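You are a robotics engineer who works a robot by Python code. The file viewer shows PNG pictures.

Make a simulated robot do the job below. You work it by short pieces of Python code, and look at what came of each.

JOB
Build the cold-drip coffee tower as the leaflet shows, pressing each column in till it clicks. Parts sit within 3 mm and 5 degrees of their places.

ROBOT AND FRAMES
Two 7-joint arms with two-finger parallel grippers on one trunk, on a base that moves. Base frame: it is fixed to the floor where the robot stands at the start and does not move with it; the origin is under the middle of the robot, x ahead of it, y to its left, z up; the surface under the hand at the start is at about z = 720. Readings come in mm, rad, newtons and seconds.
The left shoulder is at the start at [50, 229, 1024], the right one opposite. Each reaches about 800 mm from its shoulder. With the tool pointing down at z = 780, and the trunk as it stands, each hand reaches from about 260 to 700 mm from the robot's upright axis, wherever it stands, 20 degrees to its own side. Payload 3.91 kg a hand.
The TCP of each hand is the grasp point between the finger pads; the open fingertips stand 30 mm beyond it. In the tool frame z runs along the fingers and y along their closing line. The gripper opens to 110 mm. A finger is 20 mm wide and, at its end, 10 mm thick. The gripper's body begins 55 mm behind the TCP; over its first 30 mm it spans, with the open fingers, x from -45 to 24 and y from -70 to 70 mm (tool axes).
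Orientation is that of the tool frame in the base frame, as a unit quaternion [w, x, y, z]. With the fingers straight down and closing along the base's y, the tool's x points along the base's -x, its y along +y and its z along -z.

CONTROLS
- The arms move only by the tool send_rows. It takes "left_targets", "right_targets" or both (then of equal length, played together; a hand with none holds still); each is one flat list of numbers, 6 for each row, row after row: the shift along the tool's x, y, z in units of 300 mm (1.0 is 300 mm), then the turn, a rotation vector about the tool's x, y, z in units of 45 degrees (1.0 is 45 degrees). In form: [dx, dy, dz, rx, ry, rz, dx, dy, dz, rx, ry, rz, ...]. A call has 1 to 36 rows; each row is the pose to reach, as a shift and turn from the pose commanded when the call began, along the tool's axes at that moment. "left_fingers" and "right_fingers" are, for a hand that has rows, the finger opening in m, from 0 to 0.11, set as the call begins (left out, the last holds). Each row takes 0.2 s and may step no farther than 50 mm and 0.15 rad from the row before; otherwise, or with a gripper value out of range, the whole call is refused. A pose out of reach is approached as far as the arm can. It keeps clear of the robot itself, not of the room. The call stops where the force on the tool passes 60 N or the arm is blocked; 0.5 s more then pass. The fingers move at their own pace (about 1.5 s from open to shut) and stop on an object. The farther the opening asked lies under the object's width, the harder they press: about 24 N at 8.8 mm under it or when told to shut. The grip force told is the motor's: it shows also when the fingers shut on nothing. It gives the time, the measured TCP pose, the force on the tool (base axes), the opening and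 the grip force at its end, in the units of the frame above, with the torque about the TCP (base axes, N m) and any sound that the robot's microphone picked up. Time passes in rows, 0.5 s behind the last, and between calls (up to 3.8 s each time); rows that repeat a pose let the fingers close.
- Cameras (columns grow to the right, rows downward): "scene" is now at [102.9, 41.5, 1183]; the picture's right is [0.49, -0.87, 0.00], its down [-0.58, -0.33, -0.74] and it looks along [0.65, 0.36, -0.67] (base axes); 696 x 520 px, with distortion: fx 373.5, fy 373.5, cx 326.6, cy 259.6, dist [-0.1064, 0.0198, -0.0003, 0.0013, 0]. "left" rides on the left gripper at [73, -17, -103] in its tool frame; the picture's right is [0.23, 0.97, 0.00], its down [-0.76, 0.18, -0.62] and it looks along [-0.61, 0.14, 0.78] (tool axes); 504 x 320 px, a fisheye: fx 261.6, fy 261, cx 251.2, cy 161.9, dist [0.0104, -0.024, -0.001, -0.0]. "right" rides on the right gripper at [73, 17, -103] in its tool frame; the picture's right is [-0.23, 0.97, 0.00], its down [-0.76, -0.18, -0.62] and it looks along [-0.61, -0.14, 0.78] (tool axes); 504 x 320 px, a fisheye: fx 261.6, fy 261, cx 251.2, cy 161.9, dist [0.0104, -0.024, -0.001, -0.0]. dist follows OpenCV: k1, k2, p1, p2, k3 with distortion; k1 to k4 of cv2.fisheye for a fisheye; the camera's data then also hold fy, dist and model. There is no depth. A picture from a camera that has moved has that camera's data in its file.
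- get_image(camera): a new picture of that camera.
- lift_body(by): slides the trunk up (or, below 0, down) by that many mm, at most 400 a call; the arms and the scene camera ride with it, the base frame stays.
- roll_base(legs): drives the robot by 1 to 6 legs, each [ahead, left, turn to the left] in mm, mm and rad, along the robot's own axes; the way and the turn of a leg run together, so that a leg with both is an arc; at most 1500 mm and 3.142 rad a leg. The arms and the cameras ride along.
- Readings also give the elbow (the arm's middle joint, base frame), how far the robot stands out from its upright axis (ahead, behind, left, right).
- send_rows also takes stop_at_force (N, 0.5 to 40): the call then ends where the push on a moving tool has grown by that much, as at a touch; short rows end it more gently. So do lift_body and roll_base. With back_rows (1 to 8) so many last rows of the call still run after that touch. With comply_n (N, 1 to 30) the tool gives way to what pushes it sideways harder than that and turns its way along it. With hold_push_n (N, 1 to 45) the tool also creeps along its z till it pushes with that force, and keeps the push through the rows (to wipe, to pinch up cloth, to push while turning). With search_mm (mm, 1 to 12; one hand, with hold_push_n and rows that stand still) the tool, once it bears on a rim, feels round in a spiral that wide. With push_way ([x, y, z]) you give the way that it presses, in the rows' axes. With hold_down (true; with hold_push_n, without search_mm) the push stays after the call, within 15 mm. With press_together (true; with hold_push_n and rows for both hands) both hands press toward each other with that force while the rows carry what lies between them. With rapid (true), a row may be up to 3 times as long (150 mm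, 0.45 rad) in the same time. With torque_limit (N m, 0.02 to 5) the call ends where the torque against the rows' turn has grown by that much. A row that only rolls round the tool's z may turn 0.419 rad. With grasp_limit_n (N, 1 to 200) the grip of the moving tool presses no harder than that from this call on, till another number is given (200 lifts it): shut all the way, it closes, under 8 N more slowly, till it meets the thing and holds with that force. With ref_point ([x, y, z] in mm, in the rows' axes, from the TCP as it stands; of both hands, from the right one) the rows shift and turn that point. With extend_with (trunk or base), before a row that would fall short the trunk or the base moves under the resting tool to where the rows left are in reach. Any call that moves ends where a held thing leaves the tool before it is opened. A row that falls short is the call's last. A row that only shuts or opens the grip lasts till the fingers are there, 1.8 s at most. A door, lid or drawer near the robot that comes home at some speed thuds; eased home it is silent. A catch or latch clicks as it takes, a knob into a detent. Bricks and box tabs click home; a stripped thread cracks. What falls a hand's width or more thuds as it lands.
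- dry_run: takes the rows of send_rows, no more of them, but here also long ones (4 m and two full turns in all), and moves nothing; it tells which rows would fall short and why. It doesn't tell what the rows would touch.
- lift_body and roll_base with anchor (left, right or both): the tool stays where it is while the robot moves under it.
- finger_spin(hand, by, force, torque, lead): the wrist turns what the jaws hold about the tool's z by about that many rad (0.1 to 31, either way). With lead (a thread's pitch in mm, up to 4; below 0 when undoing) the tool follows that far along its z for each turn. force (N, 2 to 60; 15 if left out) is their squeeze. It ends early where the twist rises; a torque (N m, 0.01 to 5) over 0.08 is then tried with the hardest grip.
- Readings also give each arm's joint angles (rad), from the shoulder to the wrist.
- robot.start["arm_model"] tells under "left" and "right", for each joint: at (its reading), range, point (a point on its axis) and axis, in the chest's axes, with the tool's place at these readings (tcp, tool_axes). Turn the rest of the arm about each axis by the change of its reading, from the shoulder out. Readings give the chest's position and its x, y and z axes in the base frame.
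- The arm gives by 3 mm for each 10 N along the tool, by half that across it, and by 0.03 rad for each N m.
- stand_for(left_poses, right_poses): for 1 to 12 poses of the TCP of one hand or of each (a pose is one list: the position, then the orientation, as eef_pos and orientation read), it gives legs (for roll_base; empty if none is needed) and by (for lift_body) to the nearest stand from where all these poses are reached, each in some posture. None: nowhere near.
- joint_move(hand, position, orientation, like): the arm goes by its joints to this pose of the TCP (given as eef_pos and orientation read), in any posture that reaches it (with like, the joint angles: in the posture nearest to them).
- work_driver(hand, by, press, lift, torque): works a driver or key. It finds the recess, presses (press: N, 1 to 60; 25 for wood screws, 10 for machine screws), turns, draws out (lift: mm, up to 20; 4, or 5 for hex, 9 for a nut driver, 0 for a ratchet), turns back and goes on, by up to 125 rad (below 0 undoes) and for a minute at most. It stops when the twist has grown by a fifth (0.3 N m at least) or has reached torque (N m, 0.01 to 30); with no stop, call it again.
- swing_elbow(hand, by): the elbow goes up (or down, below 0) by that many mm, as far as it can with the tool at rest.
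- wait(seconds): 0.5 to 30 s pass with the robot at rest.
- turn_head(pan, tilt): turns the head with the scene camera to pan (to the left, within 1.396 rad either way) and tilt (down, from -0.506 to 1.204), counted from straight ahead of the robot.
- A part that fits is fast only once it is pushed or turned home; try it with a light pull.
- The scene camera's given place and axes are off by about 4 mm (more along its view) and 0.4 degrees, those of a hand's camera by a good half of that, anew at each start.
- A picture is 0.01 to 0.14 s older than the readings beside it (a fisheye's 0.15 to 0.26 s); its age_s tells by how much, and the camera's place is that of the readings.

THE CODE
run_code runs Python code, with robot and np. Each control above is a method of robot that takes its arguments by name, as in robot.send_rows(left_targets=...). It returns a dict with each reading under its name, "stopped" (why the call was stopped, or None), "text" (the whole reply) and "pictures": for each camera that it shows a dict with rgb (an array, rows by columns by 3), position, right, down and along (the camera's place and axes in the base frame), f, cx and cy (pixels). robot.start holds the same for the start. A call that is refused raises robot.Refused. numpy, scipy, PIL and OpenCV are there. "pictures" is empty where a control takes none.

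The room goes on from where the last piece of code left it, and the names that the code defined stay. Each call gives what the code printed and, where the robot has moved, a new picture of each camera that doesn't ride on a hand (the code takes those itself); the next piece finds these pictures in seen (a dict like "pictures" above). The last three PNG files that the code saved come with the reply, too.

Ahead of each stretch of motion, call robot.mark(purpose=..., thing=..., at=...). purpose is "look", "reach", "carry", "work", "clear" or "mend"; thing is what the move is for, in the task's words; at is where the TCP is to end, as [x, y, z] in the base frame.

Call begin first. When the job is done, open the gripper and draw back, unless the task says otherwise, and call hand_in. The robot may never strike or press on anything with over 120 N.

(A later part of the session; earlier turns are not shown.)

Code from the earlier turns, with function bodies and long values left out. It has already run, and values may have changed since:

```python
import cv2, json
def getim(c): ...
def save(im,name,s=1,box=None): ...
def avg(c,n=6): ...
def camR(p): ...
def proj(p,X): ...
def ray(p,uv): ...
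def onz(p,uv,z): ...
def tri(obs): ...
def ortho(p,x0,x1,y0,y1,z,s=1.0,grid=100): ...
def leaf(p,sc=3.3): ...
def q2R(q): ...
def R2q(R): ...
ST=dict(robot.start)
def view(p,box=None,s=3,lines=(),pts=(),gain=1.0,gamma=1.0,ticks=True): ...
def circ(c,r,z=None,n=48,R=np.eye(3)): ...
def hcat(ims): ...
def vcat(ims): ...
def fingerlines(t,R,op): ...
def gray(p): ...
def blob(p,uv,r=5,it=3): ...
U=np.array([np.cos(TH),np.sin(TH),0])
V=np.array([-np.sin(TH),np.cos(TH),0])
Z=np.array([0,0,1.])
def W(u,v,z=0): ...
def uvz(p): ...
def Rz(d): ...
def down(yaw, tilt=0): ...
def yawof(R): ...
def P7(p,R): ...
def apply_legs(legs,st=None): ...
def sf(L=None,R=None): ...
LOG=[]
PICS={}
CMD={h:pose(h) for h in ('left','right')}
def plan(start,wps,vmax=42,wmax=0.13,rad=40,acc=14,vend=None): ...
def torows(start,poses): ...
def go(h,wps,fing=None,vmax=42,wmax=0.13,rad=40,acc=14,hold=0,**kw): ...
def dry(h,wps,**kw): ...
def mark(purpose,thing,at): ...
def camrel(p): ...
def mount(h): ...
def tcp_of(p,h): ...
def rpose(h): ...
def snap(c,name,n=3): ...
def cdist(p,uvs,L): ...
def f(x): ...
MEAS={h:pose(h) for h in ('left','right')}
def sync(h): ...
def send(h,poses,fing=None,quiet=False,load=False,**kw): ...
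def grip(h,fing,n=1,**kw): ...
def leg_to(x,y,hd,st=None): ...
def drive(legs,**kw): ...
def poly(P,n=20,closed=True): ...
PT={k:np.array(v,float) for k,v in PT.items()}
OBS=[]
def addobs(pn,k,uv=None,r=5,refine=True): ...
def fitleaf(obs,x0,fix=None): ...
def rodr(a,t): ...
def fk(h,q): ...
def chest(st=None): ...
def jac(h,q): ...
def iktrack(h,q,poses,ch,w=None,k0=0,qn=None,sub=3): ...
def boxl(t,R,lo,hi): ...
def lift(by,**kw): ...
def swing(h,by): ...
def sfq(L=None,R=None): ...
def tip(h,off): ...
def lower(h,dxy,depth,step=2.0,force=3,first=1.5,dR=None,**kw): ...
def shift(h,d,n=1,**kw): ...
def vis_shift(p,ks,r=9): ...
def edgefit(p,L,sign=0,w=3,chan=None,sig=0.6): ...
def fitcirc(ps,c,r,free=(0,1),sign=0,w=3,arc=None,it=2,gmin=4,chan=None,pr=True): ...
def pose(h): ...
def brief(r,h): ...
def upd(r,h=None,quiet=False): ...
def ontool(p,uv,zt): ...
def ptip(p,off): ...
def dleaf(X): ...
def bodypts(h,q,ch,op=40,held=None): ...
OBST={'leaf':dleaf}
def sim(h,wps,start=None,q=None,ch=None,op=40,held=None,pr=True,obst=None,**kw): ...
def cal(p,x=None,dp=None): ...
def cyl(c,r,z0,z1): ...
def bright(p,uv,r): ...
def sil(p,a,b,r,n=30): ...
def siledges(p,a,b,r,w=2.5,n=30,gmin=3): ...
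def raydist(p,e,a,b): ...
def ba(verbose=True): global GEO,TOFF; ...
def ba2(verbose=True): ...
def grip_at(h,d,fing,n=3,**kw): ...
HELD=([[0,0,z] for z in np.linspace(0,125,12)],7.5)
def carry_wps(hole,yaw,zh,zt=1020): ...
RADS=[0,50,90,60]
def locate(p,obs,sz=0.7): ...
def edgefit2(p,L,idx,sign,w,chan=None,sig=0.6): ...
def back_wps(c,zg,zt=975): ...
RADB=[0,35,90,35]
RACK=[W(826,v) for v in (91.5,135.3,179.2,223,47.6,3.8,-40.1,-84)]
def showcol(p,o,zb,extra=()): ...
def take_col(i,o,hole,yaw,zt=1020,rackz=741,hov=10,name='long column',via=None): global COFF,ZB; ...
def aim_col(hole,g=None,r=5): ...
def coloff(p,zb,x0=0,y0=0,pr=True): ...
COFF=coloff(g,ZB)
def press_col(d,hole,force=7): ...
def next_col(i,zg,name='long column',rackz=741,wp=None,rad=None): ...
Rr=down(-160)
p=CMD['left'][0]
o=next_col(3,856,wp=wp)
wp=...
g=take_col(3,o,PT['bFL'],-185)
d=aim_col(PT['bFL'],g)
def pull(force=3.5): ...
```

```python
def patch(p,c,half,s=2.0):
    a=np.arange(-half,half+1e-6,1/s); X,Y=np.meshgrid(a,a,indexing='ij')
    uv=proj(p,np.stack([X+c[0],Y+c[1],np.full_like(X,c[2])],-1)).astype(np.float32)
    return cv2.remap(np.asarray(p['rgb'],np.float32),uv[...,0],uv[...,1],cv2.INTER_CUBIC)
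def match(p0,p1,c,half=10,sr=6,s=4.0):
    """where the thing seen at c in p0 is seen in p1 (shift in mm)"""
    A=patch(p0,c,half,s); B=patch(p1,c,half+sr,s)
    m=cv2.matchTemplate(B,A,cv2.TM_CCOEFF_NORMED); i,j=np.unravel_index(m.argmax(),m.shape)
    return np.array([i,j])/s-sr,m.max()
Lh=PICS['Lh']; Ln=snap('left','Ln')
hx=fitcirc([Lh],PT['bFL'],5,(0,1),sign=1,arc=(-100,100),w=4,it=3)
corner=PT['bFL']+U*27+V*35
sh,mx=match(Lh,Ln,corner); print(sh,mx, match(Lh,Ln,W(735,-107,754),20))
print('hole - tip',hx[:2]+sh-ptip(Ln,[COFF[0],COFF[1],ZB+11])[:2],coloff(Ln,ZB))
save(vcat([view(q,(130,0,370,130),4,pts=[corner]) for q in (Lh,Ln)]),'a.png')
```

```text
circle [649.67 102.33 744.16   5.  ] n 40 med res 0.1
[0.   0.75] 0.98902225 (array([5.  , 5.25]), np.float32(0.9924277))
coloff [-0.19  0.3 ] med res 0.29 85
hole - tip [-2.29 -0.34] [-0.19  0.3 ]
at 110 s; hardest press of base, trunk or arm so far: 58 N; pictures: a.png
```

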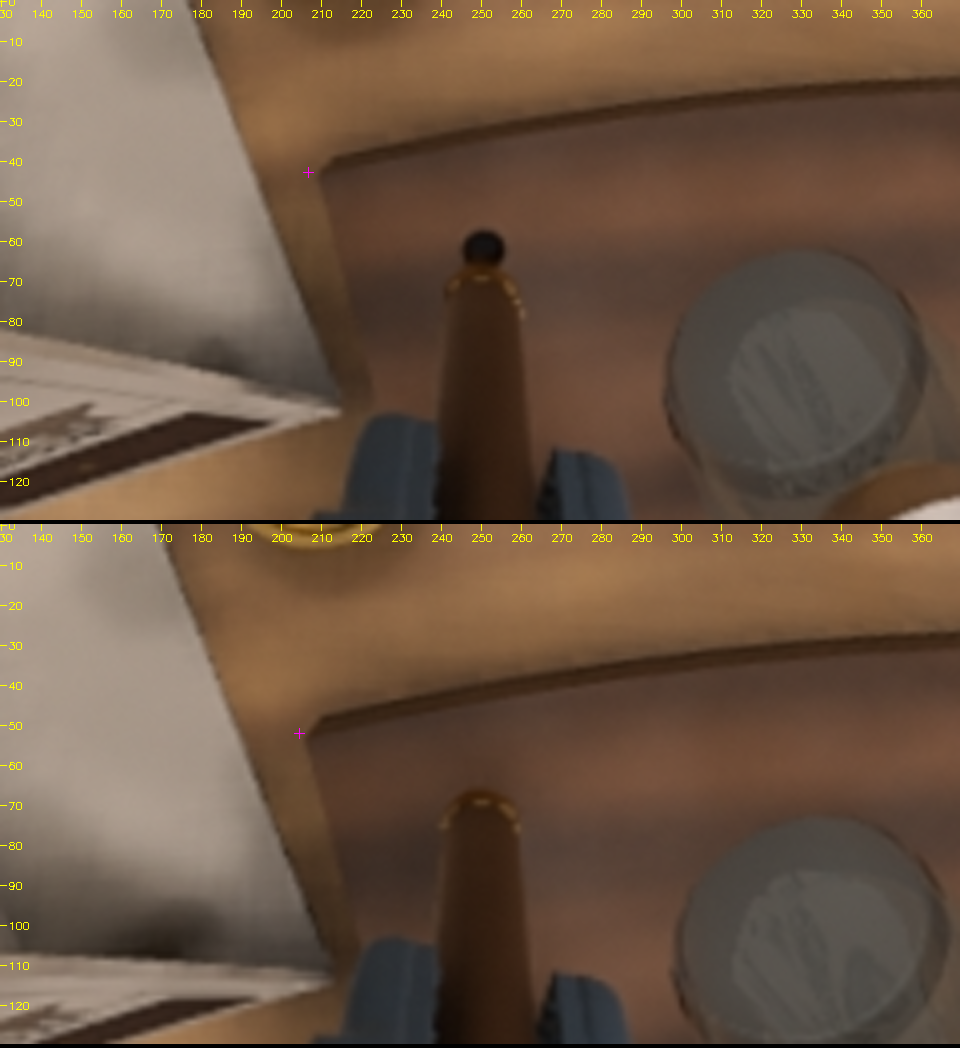

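```python
def press_more(d,hole,force=9):
    p,R=CMD['left']; h=tip('left',[0,0,ZB])[2]-hole[2]; d=np.asarray(d)[:2]
    r=send('left',[(p+np.r_[d,0.3],R)]+[(p+np.r_[d,-z],R) for z in np.arange(1.5,h+8,2.3)],stop_at_force=force)
    h=tip('left',[0,0,ZB])[2]-hole[2]; print('shoulder over plate',h)
    return ('snap' in r['text'] or 'click' in r['text']) and h<2
mark('work','long column',np.r_[PT['bFL'][:2],744+ZB])
if press_more([-1.9,-0.3],PT['bFL']): ok=pull()
```

```text
clock: 112.6 | force: [-0.1, 0.7, 0.0] | torque: [0.02, -0.02, -0.04] | opening: 15.1 | finger_force: 23.9 | joint angles: [0.956, 1.1, -1.183, 1.731, 1.278, -1.447, -2.108] | heard: snap | stopped in row 9 (left hand): the force on the tool changed by as much as was asked; the commanded pose now lies on the row's line, as far along as the tool got | elbow [ 591.  177. 1090.] | chest z 1176.0
   TCP [649.61 103.16 859.07] uvz [ 647.8  -113.95  859.07] lean [0.22 0.07] yaw 175.2 meas-cmd [-0.03 -0.68  6.7 ] [ 0.05 -0.06  0.11]
shoulder over plate -0.2342638725465349
clock: 114.1 | force: [-0.7, -0.8, -0.4] | torque: [-0.03, 0.04, 0.01] | opening: 15.1 | finger_force: 24.4 | joint angles: [0.955, 1.101, -1.182, 1.731, 1.279, -1.447, -2.11] | stopped in row 5 (left hand): the force on the tool changed by as much as was asked; the commanded pose now lies on the row's line, as far along as the tool got | elbow [ 593.  181. 1093.] | chest z 1176.1
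   TCP [649.67 103.31 859.05] uvz [ 647.91 -113.83  859.05] lean [0.18 0.01] yaw 175.2 meas-cmd [ 0.06  0.15 -4.52] [-0.06  0.04 -0.01]
   rose -0.0191192908883977 holds
at 114 s; hardest press of base, trunk or arm so far: 58 N; pictures: scene
```

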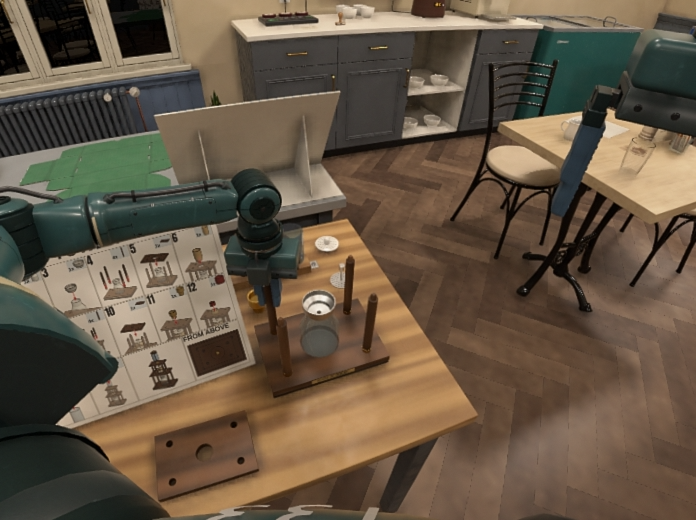

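```python
OBST['cFL']=cyl(PT['bFL'],7.5,744,899)
def to_col(hole,zg,yaw,purpose,name,up=78):
    p=CMD['left'][0]
    wp=[(p+Z*(up+12),CMD['left'][1]),(np.r_[hole[:2],p[2]+up+12],down(yaw)),(np.r_[hole[:2],zg],down(yaw))]
    sim('left',wp,op=30,rad=16)
    mark('clear',name,p+Z*up); grip('left',30)
    mark(purpose,name,np.r_[hole[:2],zg]); r=go('left',wp,rad=16,vmax=34,hold=1); assert not r['stopped']
    q=snap('left','Lr'); zb=MEAS['left'][0][2]-hole[2]; o=coloff(q,zb); t,R=q['tcp']
    save(view(q,(200,45,300,215),6,[circ(t+R@[o[0],o[1],z],7.5,R=R) for z in (zb,45,zb-140)],gamma=0.7),'b.png'); return o
o=to_col(PT['bNL'],859,-180,'mend','long column')
```

```text
10 rows; q [ 0.91  1.1  -1.22  2.04  1.2  -1.48 -1.72] margin [1.87 1.42 1.34 0.41 1.47 0.34 0.9 ] err 0.0 elbow [ 589.  183. 1084.] 
     {'neck-cNL': (39, 9), 'body-leaf': (26, 0), 'body-cNL': (15, 9), 'body-cFL': (22, 0), 'fing-leaf': (25, 0), 'fing-carafe': (18, 0), 'fing-cNL': (4, 9), 'fing-cFL': (3, 2)}
clock: 114.7 | force: [-1.0, 0.3, 0.0] | mean force: [-0.03, 0.13, -0.36] | torque: [-0.03, 0.0, 0.0] | opening: 30.1 | finger_force: 0.1 | joint angles: [0.955, 1.103, -1.182, 1.733, 1.279, -1.445, -2.112] | elbow [ 593.  180. 1092.] | chest z 1176.1
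   TCP [648.81 105.21 858.95] uvz [ 647.72 -111.75  858.95] lean [ 0.11 -0.04] yaw 175.2 meas-cmd [-0.86  1.9  -0.1 ] [-0.05  0.07  0.01]
clock: 117.2 | force: [0.4, 0.2, 0.0] | torque: [-0.01, 0.04, 0.02] | opening: 30.1 | finger_force: 0.1 | joint angles: [0.881, 1.101, -1.189, 2.044, 1.199, -1.489, -1.723] | elbow [ 590.  187. 1083.] | chest z 1176.1
   TCP [558.64  73.74 860.62] uvz [ 552.21 -112.16  860.62] lean [-0.14 -0.07] yaw 179.9 meas-cmd [-0.59  1.46  1.62] [-0.07  0.14 -0.08]
coloff [2.13 0.03] med res 0.15 85
at 117 s; hardest press of base, trunk or arm so far: 58 N; pictures: scene, b.png
```

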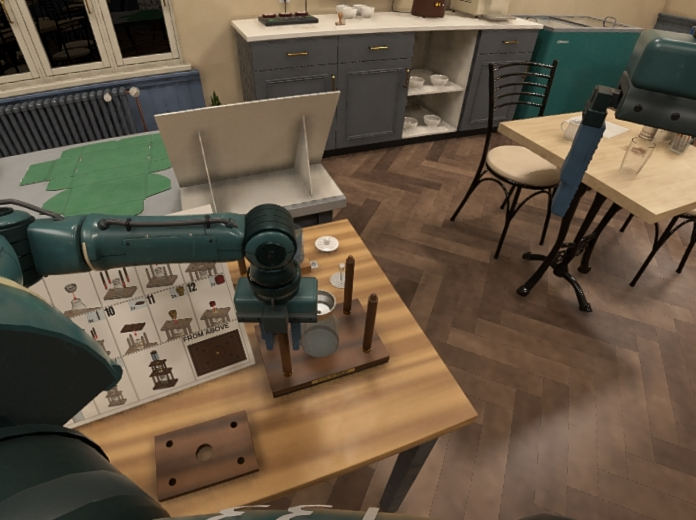

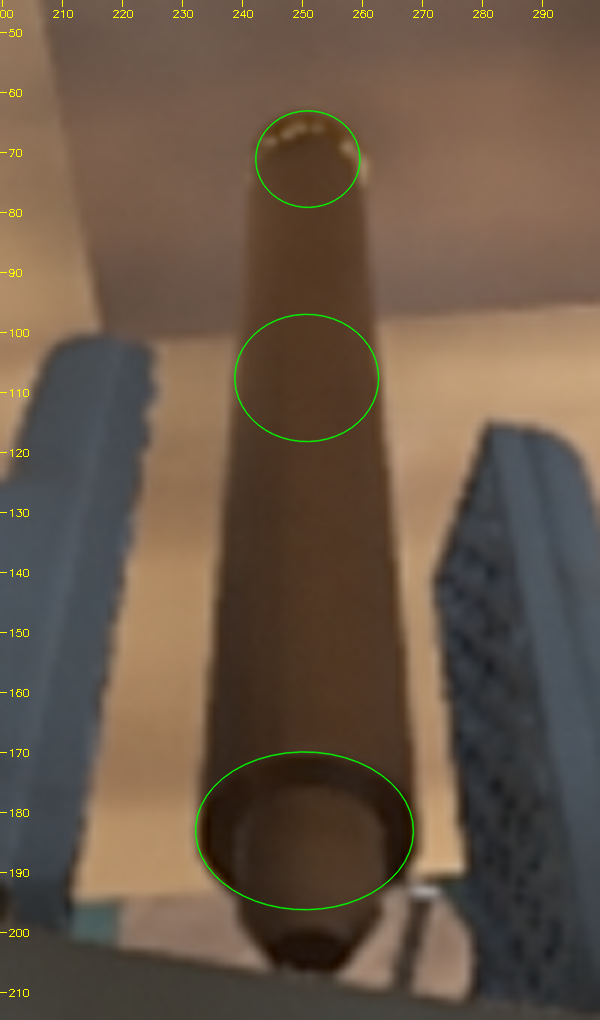

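```python
def settle_d(d,k=0.45):
    e=(MEAS['left'][0]-LOG[-1]['cmd'][1][0])[:2]; d=np.array(d,float); d[:2]+=k*e*(1 if d[:2]@e<0 else 0); print('corrected delta',d); return d
def reseat(hole,name):
    mark('mend',name,np.r_[hole[:2],hole[2]+ZB])
    p,R=CMD['left']; r=go('left',[np.r_[p[:2],hole[2]+ZB+25]],vmax=12,hold=1)
    d=settle_d(aim_col(hole)); assert np.abs(d[:2]).max()<4
    return press_col(d,hole,force=9) and pull()
grip_at('left',MEAS['left'][1]@[o[0]*0.6,o[1],0],0)
g=snap('left','Lg'); ZB=MEAS['left'][0][2]-PT['bNL'][2]; COFF=coloff(g,ZB); print(ZB)
ok=reseat(PT['bNL'],'long column')
```

```text
clock: 118.2 | force: [-0.3, -0.6, -0.3] | mean force: [-0.21, 0.16, -0.22] | torque: [-0.03, -0.01, -0.01] | opening: 15.1 | finger_force: 24.1 | joint angles: [0.881, 1.1, -1.187, 2.04, 1.201, -1.487, -1.724] | elbow [ 590.  187. 1083.] | chest z 1176.1
   TCP [559.24  73.48 859.91] uvz [ 552.7  -112.59  859.91] lean [-0.18 -0.18] yaw 179.9 meas-cmd [-0.97  0.51  0.1 ] [-0.14  0.11 -0.1 ]
coloff [0.09 0.09] med res 0.15 85
115.64293493743776
clock: 119.1 | force: [0.3, 0.2, 0.4] | torque: [0.01, -0.03, 0.04] | opening: 15.0 | finger_force: 24.7 | joint angles: [0.922, 1.114, -1.157, 2.07, 1.25, -1.541, -1.719] | elbow [ 592.  184. 1090.] | chest z 1176.1
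   TCP [560.62  72.87 884.78] uvz [ 553.8  -113.62  884.78] lean [-0.14 -0.14] yaw 179.8 meas-cmd [ 0.41 -0.1  -0.13] [-0.11  0.07 -0.12]
circle [557.97  71.48 744.27   5.  ] n 40 med res 0.1
hole seen - known [-1.26 -0.79  0.  ] delta [-2.22 -0.25 -8.66]
corrected delta [-2.04 -0.29 -8.66]
clock: 122.3 | force: [0.0, 0.1, 0.3] | torque: [0.0, -0.06, -0.01] | opening: 15.0 | finger_force: 24.0 | joint angles: [0.906, 1.1, -1.22, 2.039, 1.204, -1.477, -1.717] | heard: snap | stopped in row 12 (left hand): the force on the tool changed by as much as was asked; the commanded pose now lies on the row's line, as far along as the tool got | elbow [ 593.  180. 1085.] | chest z 1175.9
   TCP [559.16  71.59 858.24] uvz [ 552.01 -114.36  858.24] lean [-0.11  0.01] yaw 179.9 meas-cmd [ 0.86 -1.06  3.87] [0.08 0.02 0.03]
shoulder over plate -1.6691418296011307
clock: 123.7 | force: [1.2, -1.1, -0.8] | torque: [0.03, -0.02, -0.02] | opening: 15.0 | finger_force: 24.1 | joint angles: [0.906, 1.1, -1.22, 2.039, 1.204, -1.477, -1.719] | stopped in row 4 (left hand): the force on the tool changed by as much as was asked; the commanded pose now lies on the row's line, as far along as the tool got | elbow [ 593.  180. 1085.] | chest z 1176.0
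   TCP [559.27  71.63 858.22] uvz [ 552.12 -114.36  858.22] lean [-0.16 -0.01] yaw 179.9 meas-cmd [ 0.11  0.03 -4.52] [-0.02  0.04 -0.  ]
   rose -0.019498833941725024 holds
at 124 s; hardest press of base, trunk or arm so far: 58 N; pictures: scene, a.png
```

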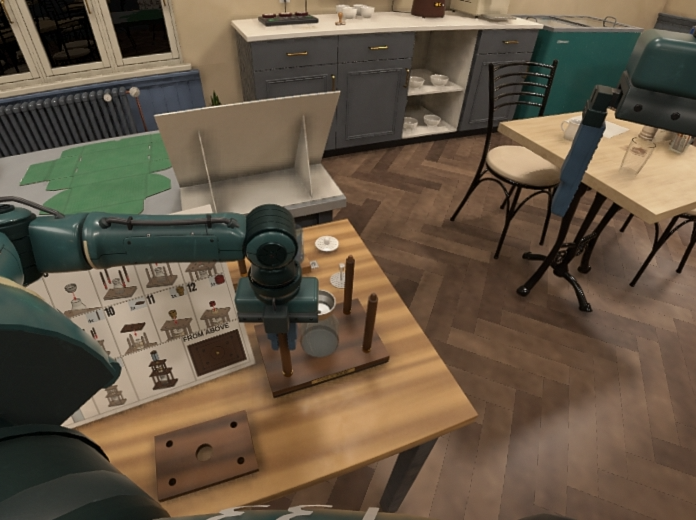

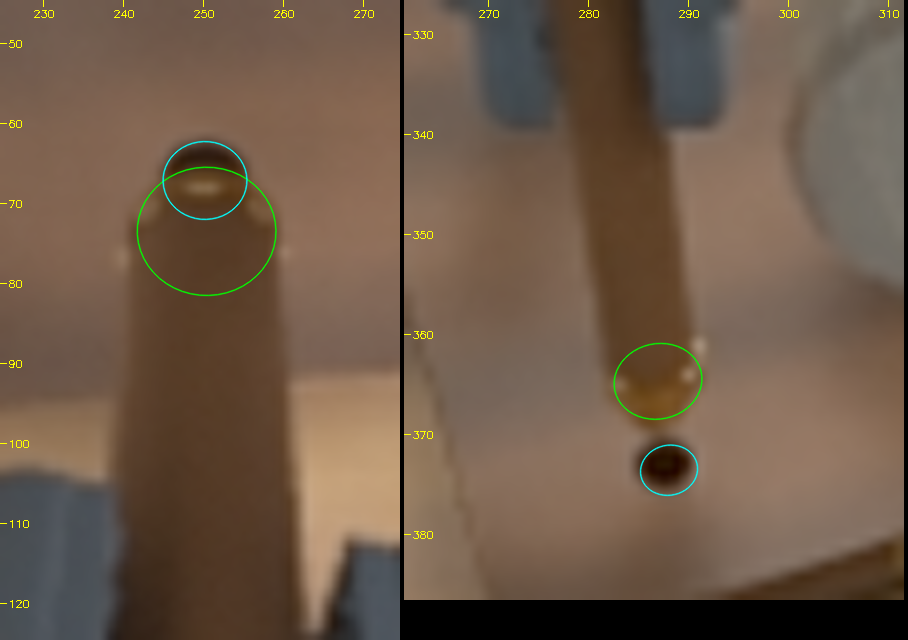

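```python
for k in ('bNR','bFR'):
    o=to_col(PT[k],872,-180,'reach','long column',up=938-CMD['left'][0][2]); assert np.abs(o).max()<3.5
    mark('work','long column',MEAS['left'][0])
    grip_at('left',MEAS['left'][1]@[0,o[1]*0.8,0],0)
    g=snap('left','Lg'); ZB=MEAS['left'][0][2]-PT[k][2]; COFF=coloff(g,ZB)
    ok=pull(4.5)
    if not ok: break
```

```text
11 rows; q [ 1.09  0.63 -1.24  1.57  1.19 -1.6  -1.74] margin [1.78 1.03 1.32 0.42 1.48 0.25 1.26] err 0.0 elbow [ 583.   35. 1060.] 
     {'body-cNR': (26, 10), 'body-cNL': (21, 0), 'fing-carafe': (24, 9), 'fing-cNR': (4, 10), 'fing-cNL': (3, 2)}
clock: 124.2 | force: [0.7, 0.9, 0.5] | mean force: [-0.19, -0.78, 0.01] | torque: [0.01, -0.01, 0.06] | opening: 30.3 | finger_force: 0.1 | joint angles: [0.906, 1.103, -1.22, 2.039, 1.204, -1.475, -1.721] | elbow [ 588.  183. 1082.] | chest z 1176.0
   TCP [558.78  72.72 859.08] uvz [ 552.01 -113.16  859.08] lean [-0.15 -0.08] yaw 179.9 meas-cmd [-0.5   1.1   0.86] [-0.07 -0.01 -0.02]
clock: 127.0 | force: [-0.5, -0.8, 0.3] | torque: [0.0, -0.04, -0.01] | opening: 30.3 | finger_force: 0.1 | joint angles: [1.079, 0.628, -1.223, 1.585, 1.183, -1.614, -1.744] | elbow [ 582.   39. 1058.] | chest z 1176.0
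   TCP [607.71 -68.35 873.74] uvz [ 552.35 -262.48  873.74] lean [-0.16 -0.12] yaw 179.8 meas-cmd [-1.44  1.06  1.74] [-0.12  0.16 -0.16]
coloff [1.91 0.58] med res 0.23 85
clock: 128.2 | force: [0.3, -3.1, -0.6] | mean force: [0.46, -2.77, -0.07] | torque: [-0.01, 0.01, 0.01] | opening: 14.9 | finger_force: 24.2 | joint angles: [1.079, 0.627, -1.223, 1.585, 1.182, -1.613, -1.744] | elbow [ 581.   35. 1060.] | chest z 1176.0
   TCP [607.58 -68.94 874.14] uvz [ 552.04 -262.99  874.14] lean [-0.14 -0.2 ] yaw 179.9 meas-cmd [-0.84  0.41  1.27] [-0.14  0.07  0.01]
coloff [ 1.08 -0.38] med res 0.19 85
clock: 130.1 | force: [-0.4, 0.4, -0.5] | torque: [0.06, 0.05, -0.01] | opening: 14.9 | finger_force: 23.9 | joint angles: [1.079, 0.625, -1.222, 1.581, 1.182, -1.614, -1.744] | stopped in row 7 (left hand): the force on the tool changed by as much as was asked; the commanded pose now lies on the row's line, as far along as the tool got | elbow [ 582.   33. 1060.] | chest z 1176.0
   TCP [607.69 -69.05 874.21] uvz [ 552.1  -263.13  874.21] lean [-0.2  -0.09] yaw 179.9 meas-cmd [-0.74  0.29 -3.16] [-0.04  0.12  0.03]
   rose 0.06741938498055333 holds
9 rows; q [ 1.14  0.62 -1.2   1.25  1.21 -1.56 -2.05] margin [1.73 1.02 1.35 0.88 1.58 0.26 0.95] err 0.0 elbow [ 586.   31. 1072.] 
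     {'body-cNR': (35, 0), 'body-cFR': (28, 8), 'fing-carafe': (25, 0), 'fing-cNR': (3, 0), 'fing-cFR': (4, 8)}
clock: 130.7 | force: [-0.1, -0.1, 0.3] | mean force: [-0.21, 0.21, 0.08] | torque: [-0.05, 0.0, 0.0] | opening: 30.3 | finger_force: 0.1 | joint angles: [1.079, 0.625, -1.222, 1.58, 1.183, -1.614, -1.745] | elbow [ 582.   33. 1060.] | chest z 1176.0
   TCP [607.89 -69.02 874.31] uvz [ 552.3  -263.17  874.31] lean [-0.19 -0.11] yaw 179.9 meas-cmd [0.2  0.04 0.1 ] [-0.02 -0.   -0.  ]
clock: 133.0 | force: [0.2, -0.4, -0.4] | torque: [0.0, 0.02, -0.01] | opening: 30.3 | finger_force: 0.0 | joint angles: [1.124, 0.623, -1.178, 1.257, 1.19, -1.566, -2.058] | elbow [ 588.   31. 1070.] | chest z 1176.0
   TCP [701.3  -36.64 871.76] uvz [ 651.16 -262.96  871.76] lean [ 0.26 -0.05] yaw 179.9 meas-cmd [ 1.83  0.97 -0.24] [-0.05 -0.26 -0.09]
coloff [-2.03  0.37] med res 0.16 84
clock: 134.2 | force: [0.4, -0.4, 1.6] | mean force: [0.37, 0.03, 1.14] | torque: [0.02, -0.01, -0.02] | opening: 15.3 | finger_force: 24.2 | joint angles: [1.126, 0.62, -1.178, 1.257, 1.19, -1.567, -2.058] | elbow [ 587.   31. 1071.] | chest z 1176.0
   TCP [701.91 -37.45 872.65] uvz [ 651.47 -263.93  872.65] lean [ 0.35 -0.04] yaw 179.8 meas-cmd [ 1.52 -0.03  0.77] [-0.02 -0.22 -0.17]
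coloff [-2.77 -0.43] med res 0.16 79
clock: 135.6 | force: [2.4, -0.5, 0.2] | torque: [0.01, 0.04, -0.01] | opening: 15.2 | finger_force: 23.8 | joint angles: [1.124, 0.621, -1.176, 1.26, 1.189, -1.567, -2.054] | stopped in row 4 (left hand): the force on the tool changed by as much as was asked; the commanded pose now lies on the row's line, as far along as the tool got | elbow [ 585.   33. 1066.] | chest z 1176.0
   TCP [701.73 -37.35 872.65] uvz [ 651.34 -263.78  872.65] lean [ 0.43 -0.02] yaw 179.8 meas-cmd [ 1.35  0.07 -3.73] [ 0.   -0.3  -0.15]
   rose -0.001332890115236296 holds
at 136 s; hardest press of base, trunk or arm so far: 58 N; pictures: scene, b.png
```

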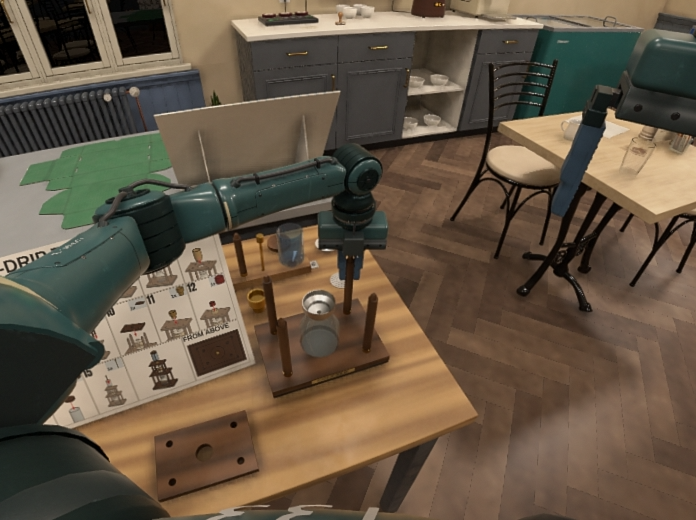

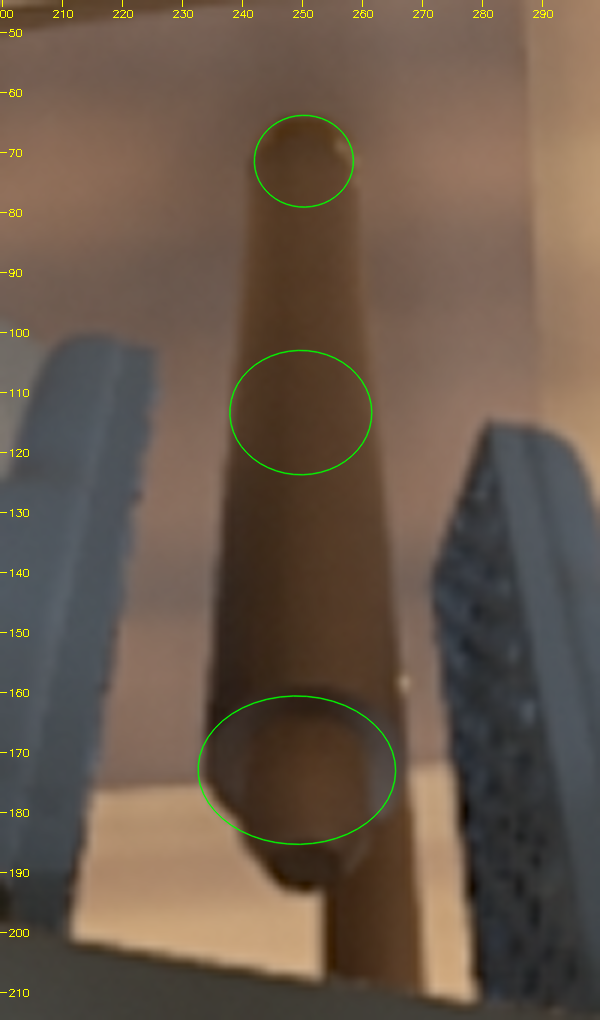

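```python
p=CMD['left'][0]
wp=[(p+Z*70,CMD['left'][1]),(W(690,-220,1075),down(-150)),(W(835,130,1075),down(-71))]
e,q=sim('left',wp,op=70,rad=[20,90]); dry('left',wp,rad=[20,90])
ch=chest()
for dv in (100,200,300,380):
    B=bodypts('left',q,(ch[0]+V*dv,ch[1]),70); print(dv,min((round(dleaf(X).min()-r),k) for k,(X,r) in B.items()))
    B=bodypts('right',ST['right_joint angles'],(ch[0]+V*dv,ch[1]),110); print('  right',min((round(fo(X).min()-r),k,on) for k,(X,r) in B.items() for on,fo in OBST.items()))
mark('clear','long column',p+Z*70); grip('left',40)
mark('reach','middle shelf',W(865,510,752))
go('left',wp,rad=[20,90],hold=1)
L30=snap('left','L30'); S30=snap('scene','S30')
x,y,h=ST['robot x, y, heading']; d=380*V
drive([leg_to(x+d[0],y+d[1],-30)])
L31=snap('left','L31'); S31=snap('scene','S31')
save(view(L30,None,2.5),'a.png'); save(view(L31,None,2.5),'b.png'); save(view(S30,(230,210,400,410),6),'c.png')
```

```text
20 rows; q [ 1.28  1.4  -0.87  1.11  1.33 -1.91 -1.06] margin [1.57 1.03 1.39 1.07 1.47 0.02 0.95] err 0.0 elbow [ 577.  251. 1169.] 
     {'body-cFR': (36, 0), 'fing-carafe': (28, 0), 'fing-cFR': (23, 0)}
dry 20 every row is in reach
100 (81, 'fing')
  right (313, 'fing', 'cNR')
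200 (87, 'fing')
  right (311, 'fing', 'cNL')
300 (106, 'fing')
  right (325, 'fing', 'cNL')
380 (160, 'fing')
  right (355, 'fing', 'cNL')
clock: 136.3 | force: [-0.8, 0.2, -0.3] | mean force: [0.69, -0.25, 0.16] | torque: [-0.01, 0.02, 0.01] | opening: 39.9 | finger_force: 0.0 | joint angles: [1.124, 0.623, -1.176, 1.265, 1.189, -1.569, -2.051] | elbow [ 585.   33. 1066.] | chest z 1176.0
   TCP [700.46 -37.6  872.9 ] uvz [ 650.06 -263.6   872.9 ] lean [ 0.46 -0.1 ] yaw 179.8 meas-cmd [-1.27 -0.25  0.25] [-0.08 -0.03  0.04]
clock: 140.6 | force: [0.5, 0.2, 0.7] | torque: [-0.02, 0.01, 0.0] | opening: 39.9 | finger_force: 0.0 | joint angles: [1.429, 1.429, -1.082, 1.124, 1.4, -1.88, -1.051] | elbow [ 574.  257. 1177.] | chest z 1176.3
   TCP [ 743.99  396.64 1073.9 ] uvz [ 832.59  132.81 1073.9 ] lean [-0.33 -0.08] yaw -70.9 meas-cmd [-3.2   1.87 -1.1 ] [-0.08  0.33  0.13]
clock: 143.5 | force: [-0.4, 0.6, 0.2] | torque: [0.0, -0.01, -0.04] | opening: 39.9 | finger_force: 0.1 | joint angles: [1.431, 1.429, -1.08, 1.126, 1.398, -1.881, -1.051] | elbow [ 572.  635. 1174.] | chest z 1175.5
   left TCP [ 621.78  748.66 1073.89] [ 831.64  505.44 1073.89] robot uv [ 96.58 372.02   0.  ]
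at 143 s; hardest press of base, trunk or arm so far: 58 N; pictures: scene, a.png, b.png, c.png
```

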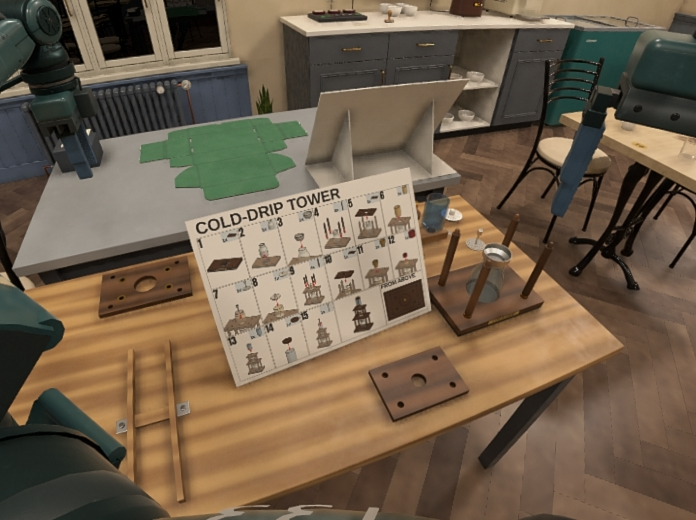

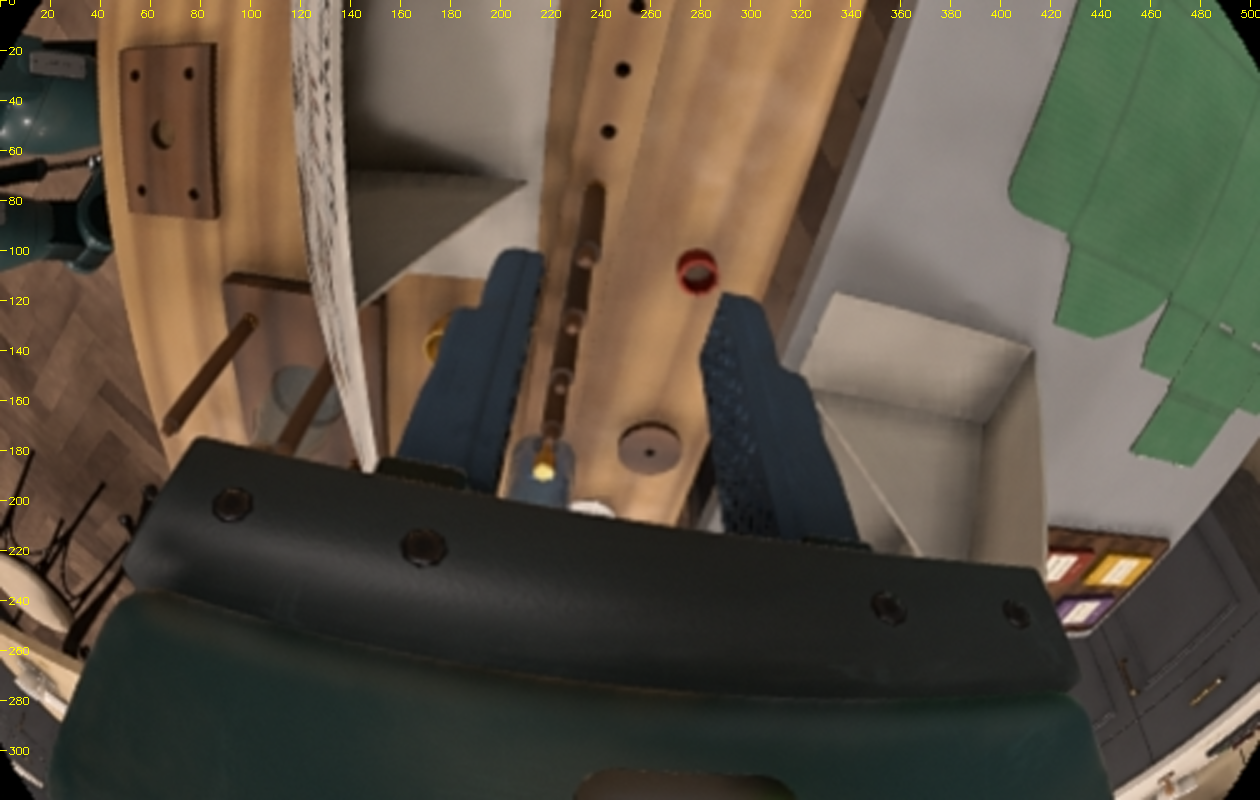

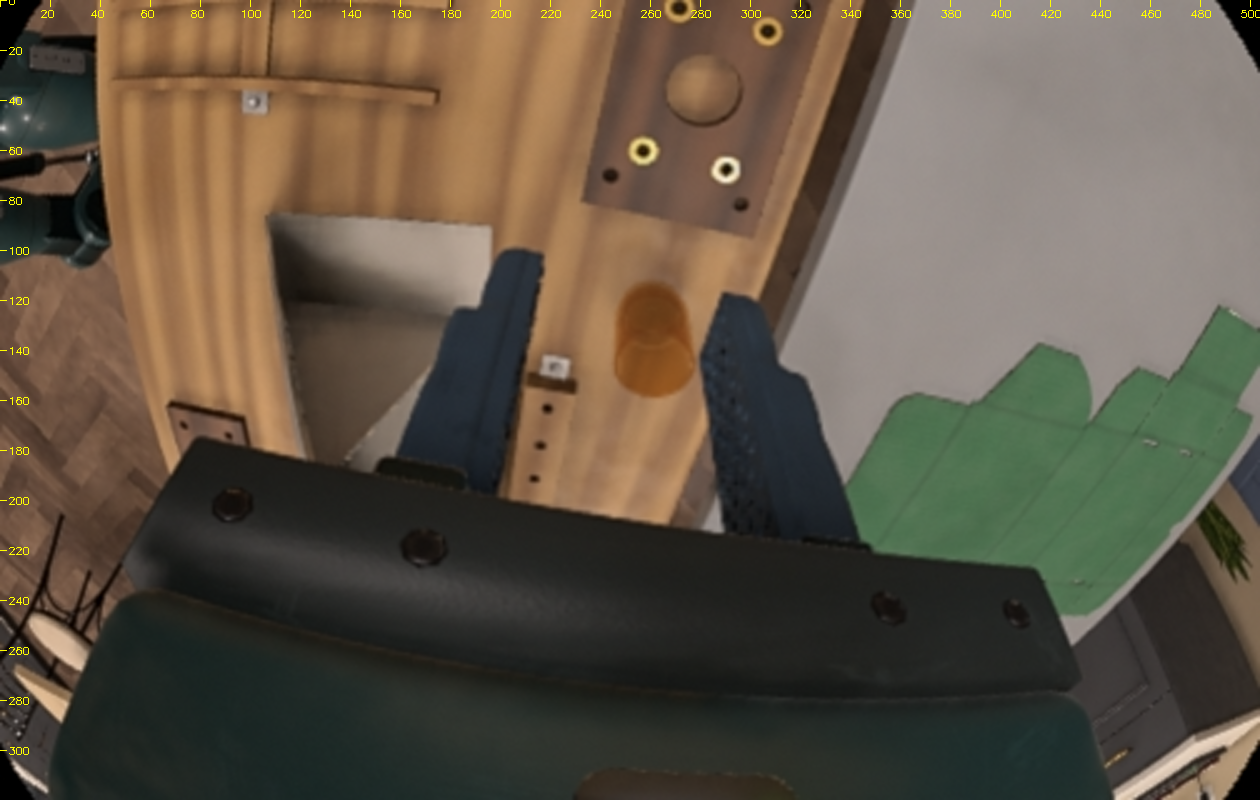

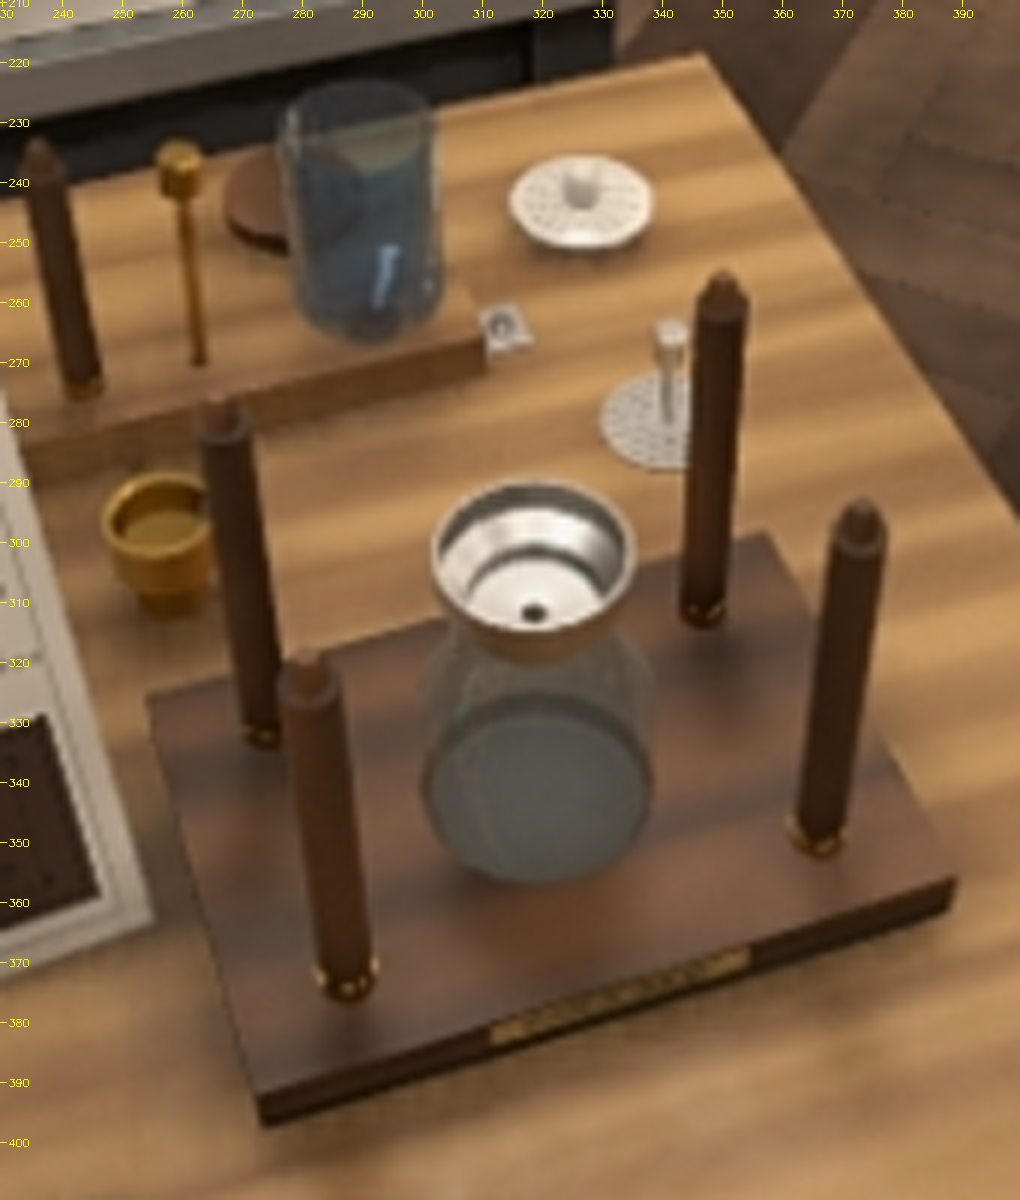

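```python
def orthoUV(p,u0,u1,v0,v1,z,s=3,grid=20,gamma=0.8):
    us=np.arange(u1,u0,-1/s); vs=np.arange(v1,v0,-1/s); A,B=np.meshgrid(us,vs,indexing='ij')
    uv=proj(p,A[...,None]*U+B[...,None]*V+z*Z).astype(np.float32)
    im=cv2.remap(np.asarray(p['rgb'],np.float32),uv[...,0],uv[...,1],cv2.INTER_CUBIC)
    im=np.ascontiguousarray((np.clip(im/255,0,1)**gamma*255).astype(np.uint8))
    for x in range(int(np.ceil(u0/grid))*grid,int(u1),grid):
        r=int((u1-x)*s); cv2.line(im,(0,r),(8,r),(0,255,255),1); cv2.putText(im,str(x),(10,r+4),0,0.4,(255,255,0),1)
    for y in range(int(np.ceil(v0/grid))*grid,int(v1),grid):
        r=int((v1-y)*s); cv2.line(im,(r,0),(r,8),(0,255,255),1); cv2.putText(im,str(y),(r-12,20),0,0.4,(255,255,0),1)
    return im
save(vcat([orthoUV(q,810,990,400,640,734,3.5) for q in (S31,L31)]),'a.png')
save(hcat([view(S31,(90,245,200,325),7),view(L31,(235,100,290,170),8)]),'b.png')
```

```text
at 143 s; hardest press of base, trunk or arm so far: 58 N; pictures: a.png, b.png
```

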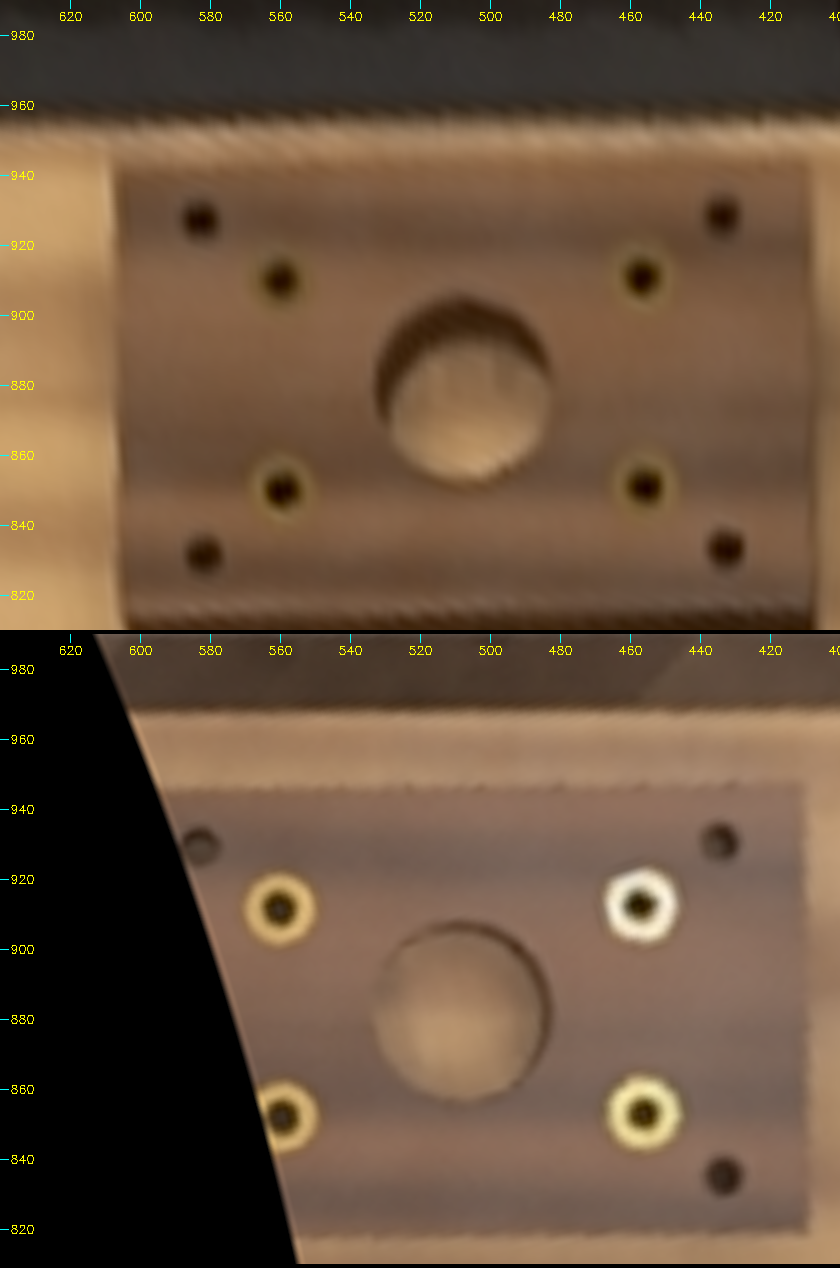

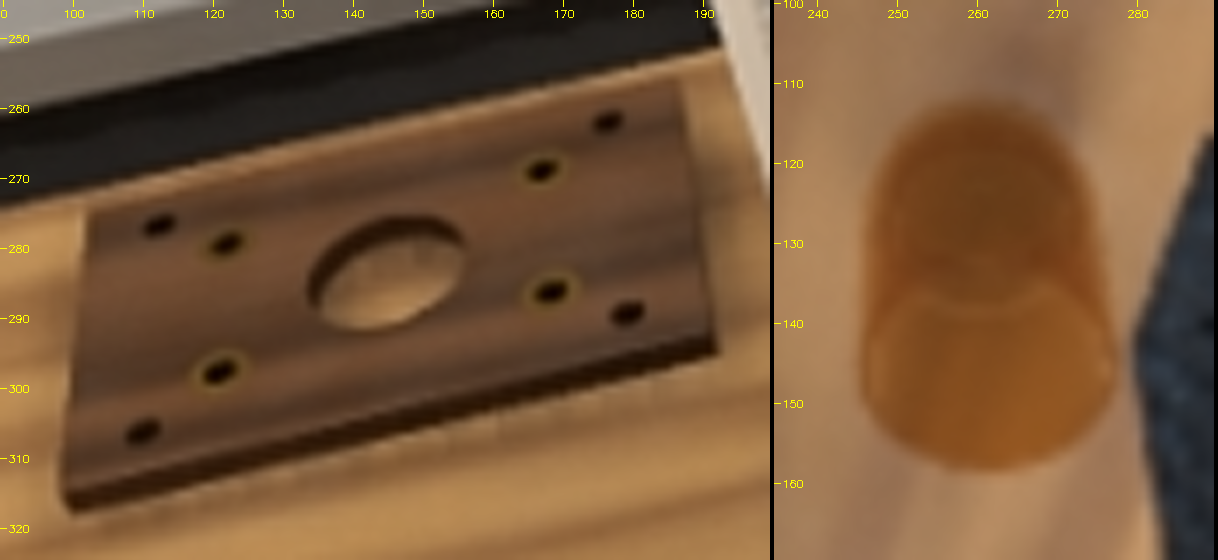

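```python
MC=W(882.8,507.7,732.3); A0=19.45
def platept(c,ang,a,b,dz=0): return c+Rz(ang)@np.array([a,b,dz],float)
MH={'mNL':(-48,75),'mNR':(-48,-75),'mFL':(48,75),'mFR':(48,-75),'sNL':(-30,52),'sNR':(-30,-52),'sFL':(30,52),'sFR':(30,-52)}
for k,(a,b) in MH.items():
    PT[k]=platept(MC,A0,a,b); addobs('S31',k,r=4)
    if k in ('mNR','mFR','sNR','sFR','sFL'): addobs('L31',k,r=5 if k[0]=='m' else 4)
for k in ('t1','t2','t3','t4'): addobs('S31',k,r=5)
ba2()
MC=np.mean([onz(S31,[o[2] for o in OBS if o[:2]==('S31',k)][0],(PT['mNR'][2]+PT['mFR'][2])/2) for k in MH],0); print(uvz(MC))
Rm=down(A0-90); G=platept(MC,A0,-44.2,0); G[2]=751
wp=[(G+Z*150,Rm),G+Z*32]
sim('left',wp+[G],op=58); dry('left',wp+[G])
mark('reach','middle shelf',G)
go('left',wp,fing=58,hold=1)
L32=snap('left','L32'); t,R=L32['tcp']
def rect(c,ang,a,b,dz=0): return poly([platept(c,ang,x*a,y*b,dz) for x,y in ((-1,-1),(1,-1),(1,1),(-1,1))])
save(view(L32,None,2.6,[circ(MC,25.5),rect(MC,A0,65,100)]+[(l,1) for l in fingerlines(t-Z*32,R,58)]),'a.png')
```

```text
left [ 1.24 -1.87 -0.29 -2.15  2.4  -3.62] +- [0.29 0.43 0.67 0.78 0.67 0.64]
right [ 0.24 -0.61  1.18 -5.07  2.06 -0.86] +- [0.43 0.49 0.78 1.55 1.33 0.93]
scene [-0.46  2.33 10.29 -0.38  2.17 -4.05] +- [0.73 1.02 0.78 1.41 1.02 0.73]
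geo [ 23.97 -64.54  45.07  24.74   8.94   0.66] toff [-0.06  0.19 -0.05 -0.2  -0.08 -0.15]
bFL [649.82 104.06 744.22] +- [0.35 0.28 0.83] uv [ 648.29 -113.17]
bFR [699.46 -37.62 744.31] +- [0.42 0.31 0.85] uv [ 649.1  -263.29]
bNL [559.23  72.25 744.32] +- [0.37 0.27 0.84] uv [ 552.28 -113.76]
bNR [609.14 -69.42 743.84] +- [0.34 0.3  0.81] uv [ 553.35 -263.96]
c7 [809.81 187.1  856.06] +- [0.45 0.38 0.79] uv [826.6  -86.75]
fun [464.77  -3.74 719.37] +- [0.52 0.3  1.16] uv [ 438.23 -154.85]
mFR [738.88 713.23 732.18] +- [0.84 0.61 1.35] uv [930.83 433.82]
mNR [648.51 681.13 732.46] +- [0.67 0.57 1.2 ] uv [834.93 432.89]
sFL [679.56 826.61 733.07] +- [0.77 0.69 1.42] uv [911.66 560.33]
sFR [714.17 729.3  732.76] +- [0.79 0.61 1.32] uv [912.7  457.06]
sNR [658.02 708.82 732.8 ] +- [0.69 0.58 1.24] uv [852.94 455.97]
t1 [379.83 234.67 731.43] +- [0.36 0.33 0.82] uv [435.54  98.22]
t2 [414.27 136.56 731.33] +- [0.34 0.29 0.81] uv [436.16  -5.75]
t3 [470.99 156.44 731.33] +- [0.34 0.29 0.81] uv [496.26  -5.42]
t4 [436.4  254.45 731.42] +- [0.36 0.32 0.81] uv [495.47  98.51]
rms 0.06809074171424788 []
{'L0': array([-1.4,  0.3, -0.5]), 'L10': array([1.4, 1. , 0. ]), 'L12': array([-0.2, -0. , -0. ]), 'L16': array([0.8, 1.5, 1.5]), 'L17': array([ 0.2, -0.8,  0.1]), 'L19': array([ 0.5, -0.2,  1.3]), 'L2': array([ 0.2, -0.2,  0.3]), 'L22': array([-0.8,  0. ,  0.4]), 'L31': array([-0.1,  0.1, -0.2]), 'L5': array([ 0.9,  0.4, -0.4]), 'L6': array([ 0. ,  0.4, -0.1]), 'L7': array([-0.3,  0.3, -0.2]), 'L8': array([ 0.2,  0.2, -0. ]), 'L9': array([ 0.2,  0.6, -0.7]), 'R0': array([ 0.5, -0.1,  0.1]), 'S0': array([-0.2, -0.2, -0.1]), 'S18': array([-0. , -0.1, -0.1]), 'S31': array([ 0.2,  0.1, -0. ]), 'S7': array([0. , 0.1, 0.1]), 'S8': array([0.1, 0. , 0. ]), 'S9': array([0., 0., 0.])}
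[  72.76  -17.59 -103.05]
[882.45 508.39 732.32]
11 rows; q [ 0.85  1.16 -1.36  0.73  1.75 -1.06 -1.21] margin [1.55 1.1  1.2  0.69 1.12 0.15 1.79] err 0.0 elbow [ 584.  580. 1085.] 
     {}
dry 11 every row is in reach
clock: 145.8 | force: [-0.2, 0.1, 0.1] | torque: [-0.02, 0.02, 0.02] | opening: 58.1 | finger_force: 0.0 | joint angles: [0.883, 1.243, -1.346, 0.852, 1.702, -1.108, -1.154] | elbow [ 581.  599. 1105.] | chest z 1177.0
   TCP [626.82 752.49 783.42] uvz [837.66 507.41 783.42] lean [-0.06  0.16] yaw -70.8 meas-cmd [-0.35 -0.78  0.42] [ 0.16  0.06 -0.23]
at 146 s; hardest press of base, trunk or arm so far: 58 N; pictures: scene, a.png
```

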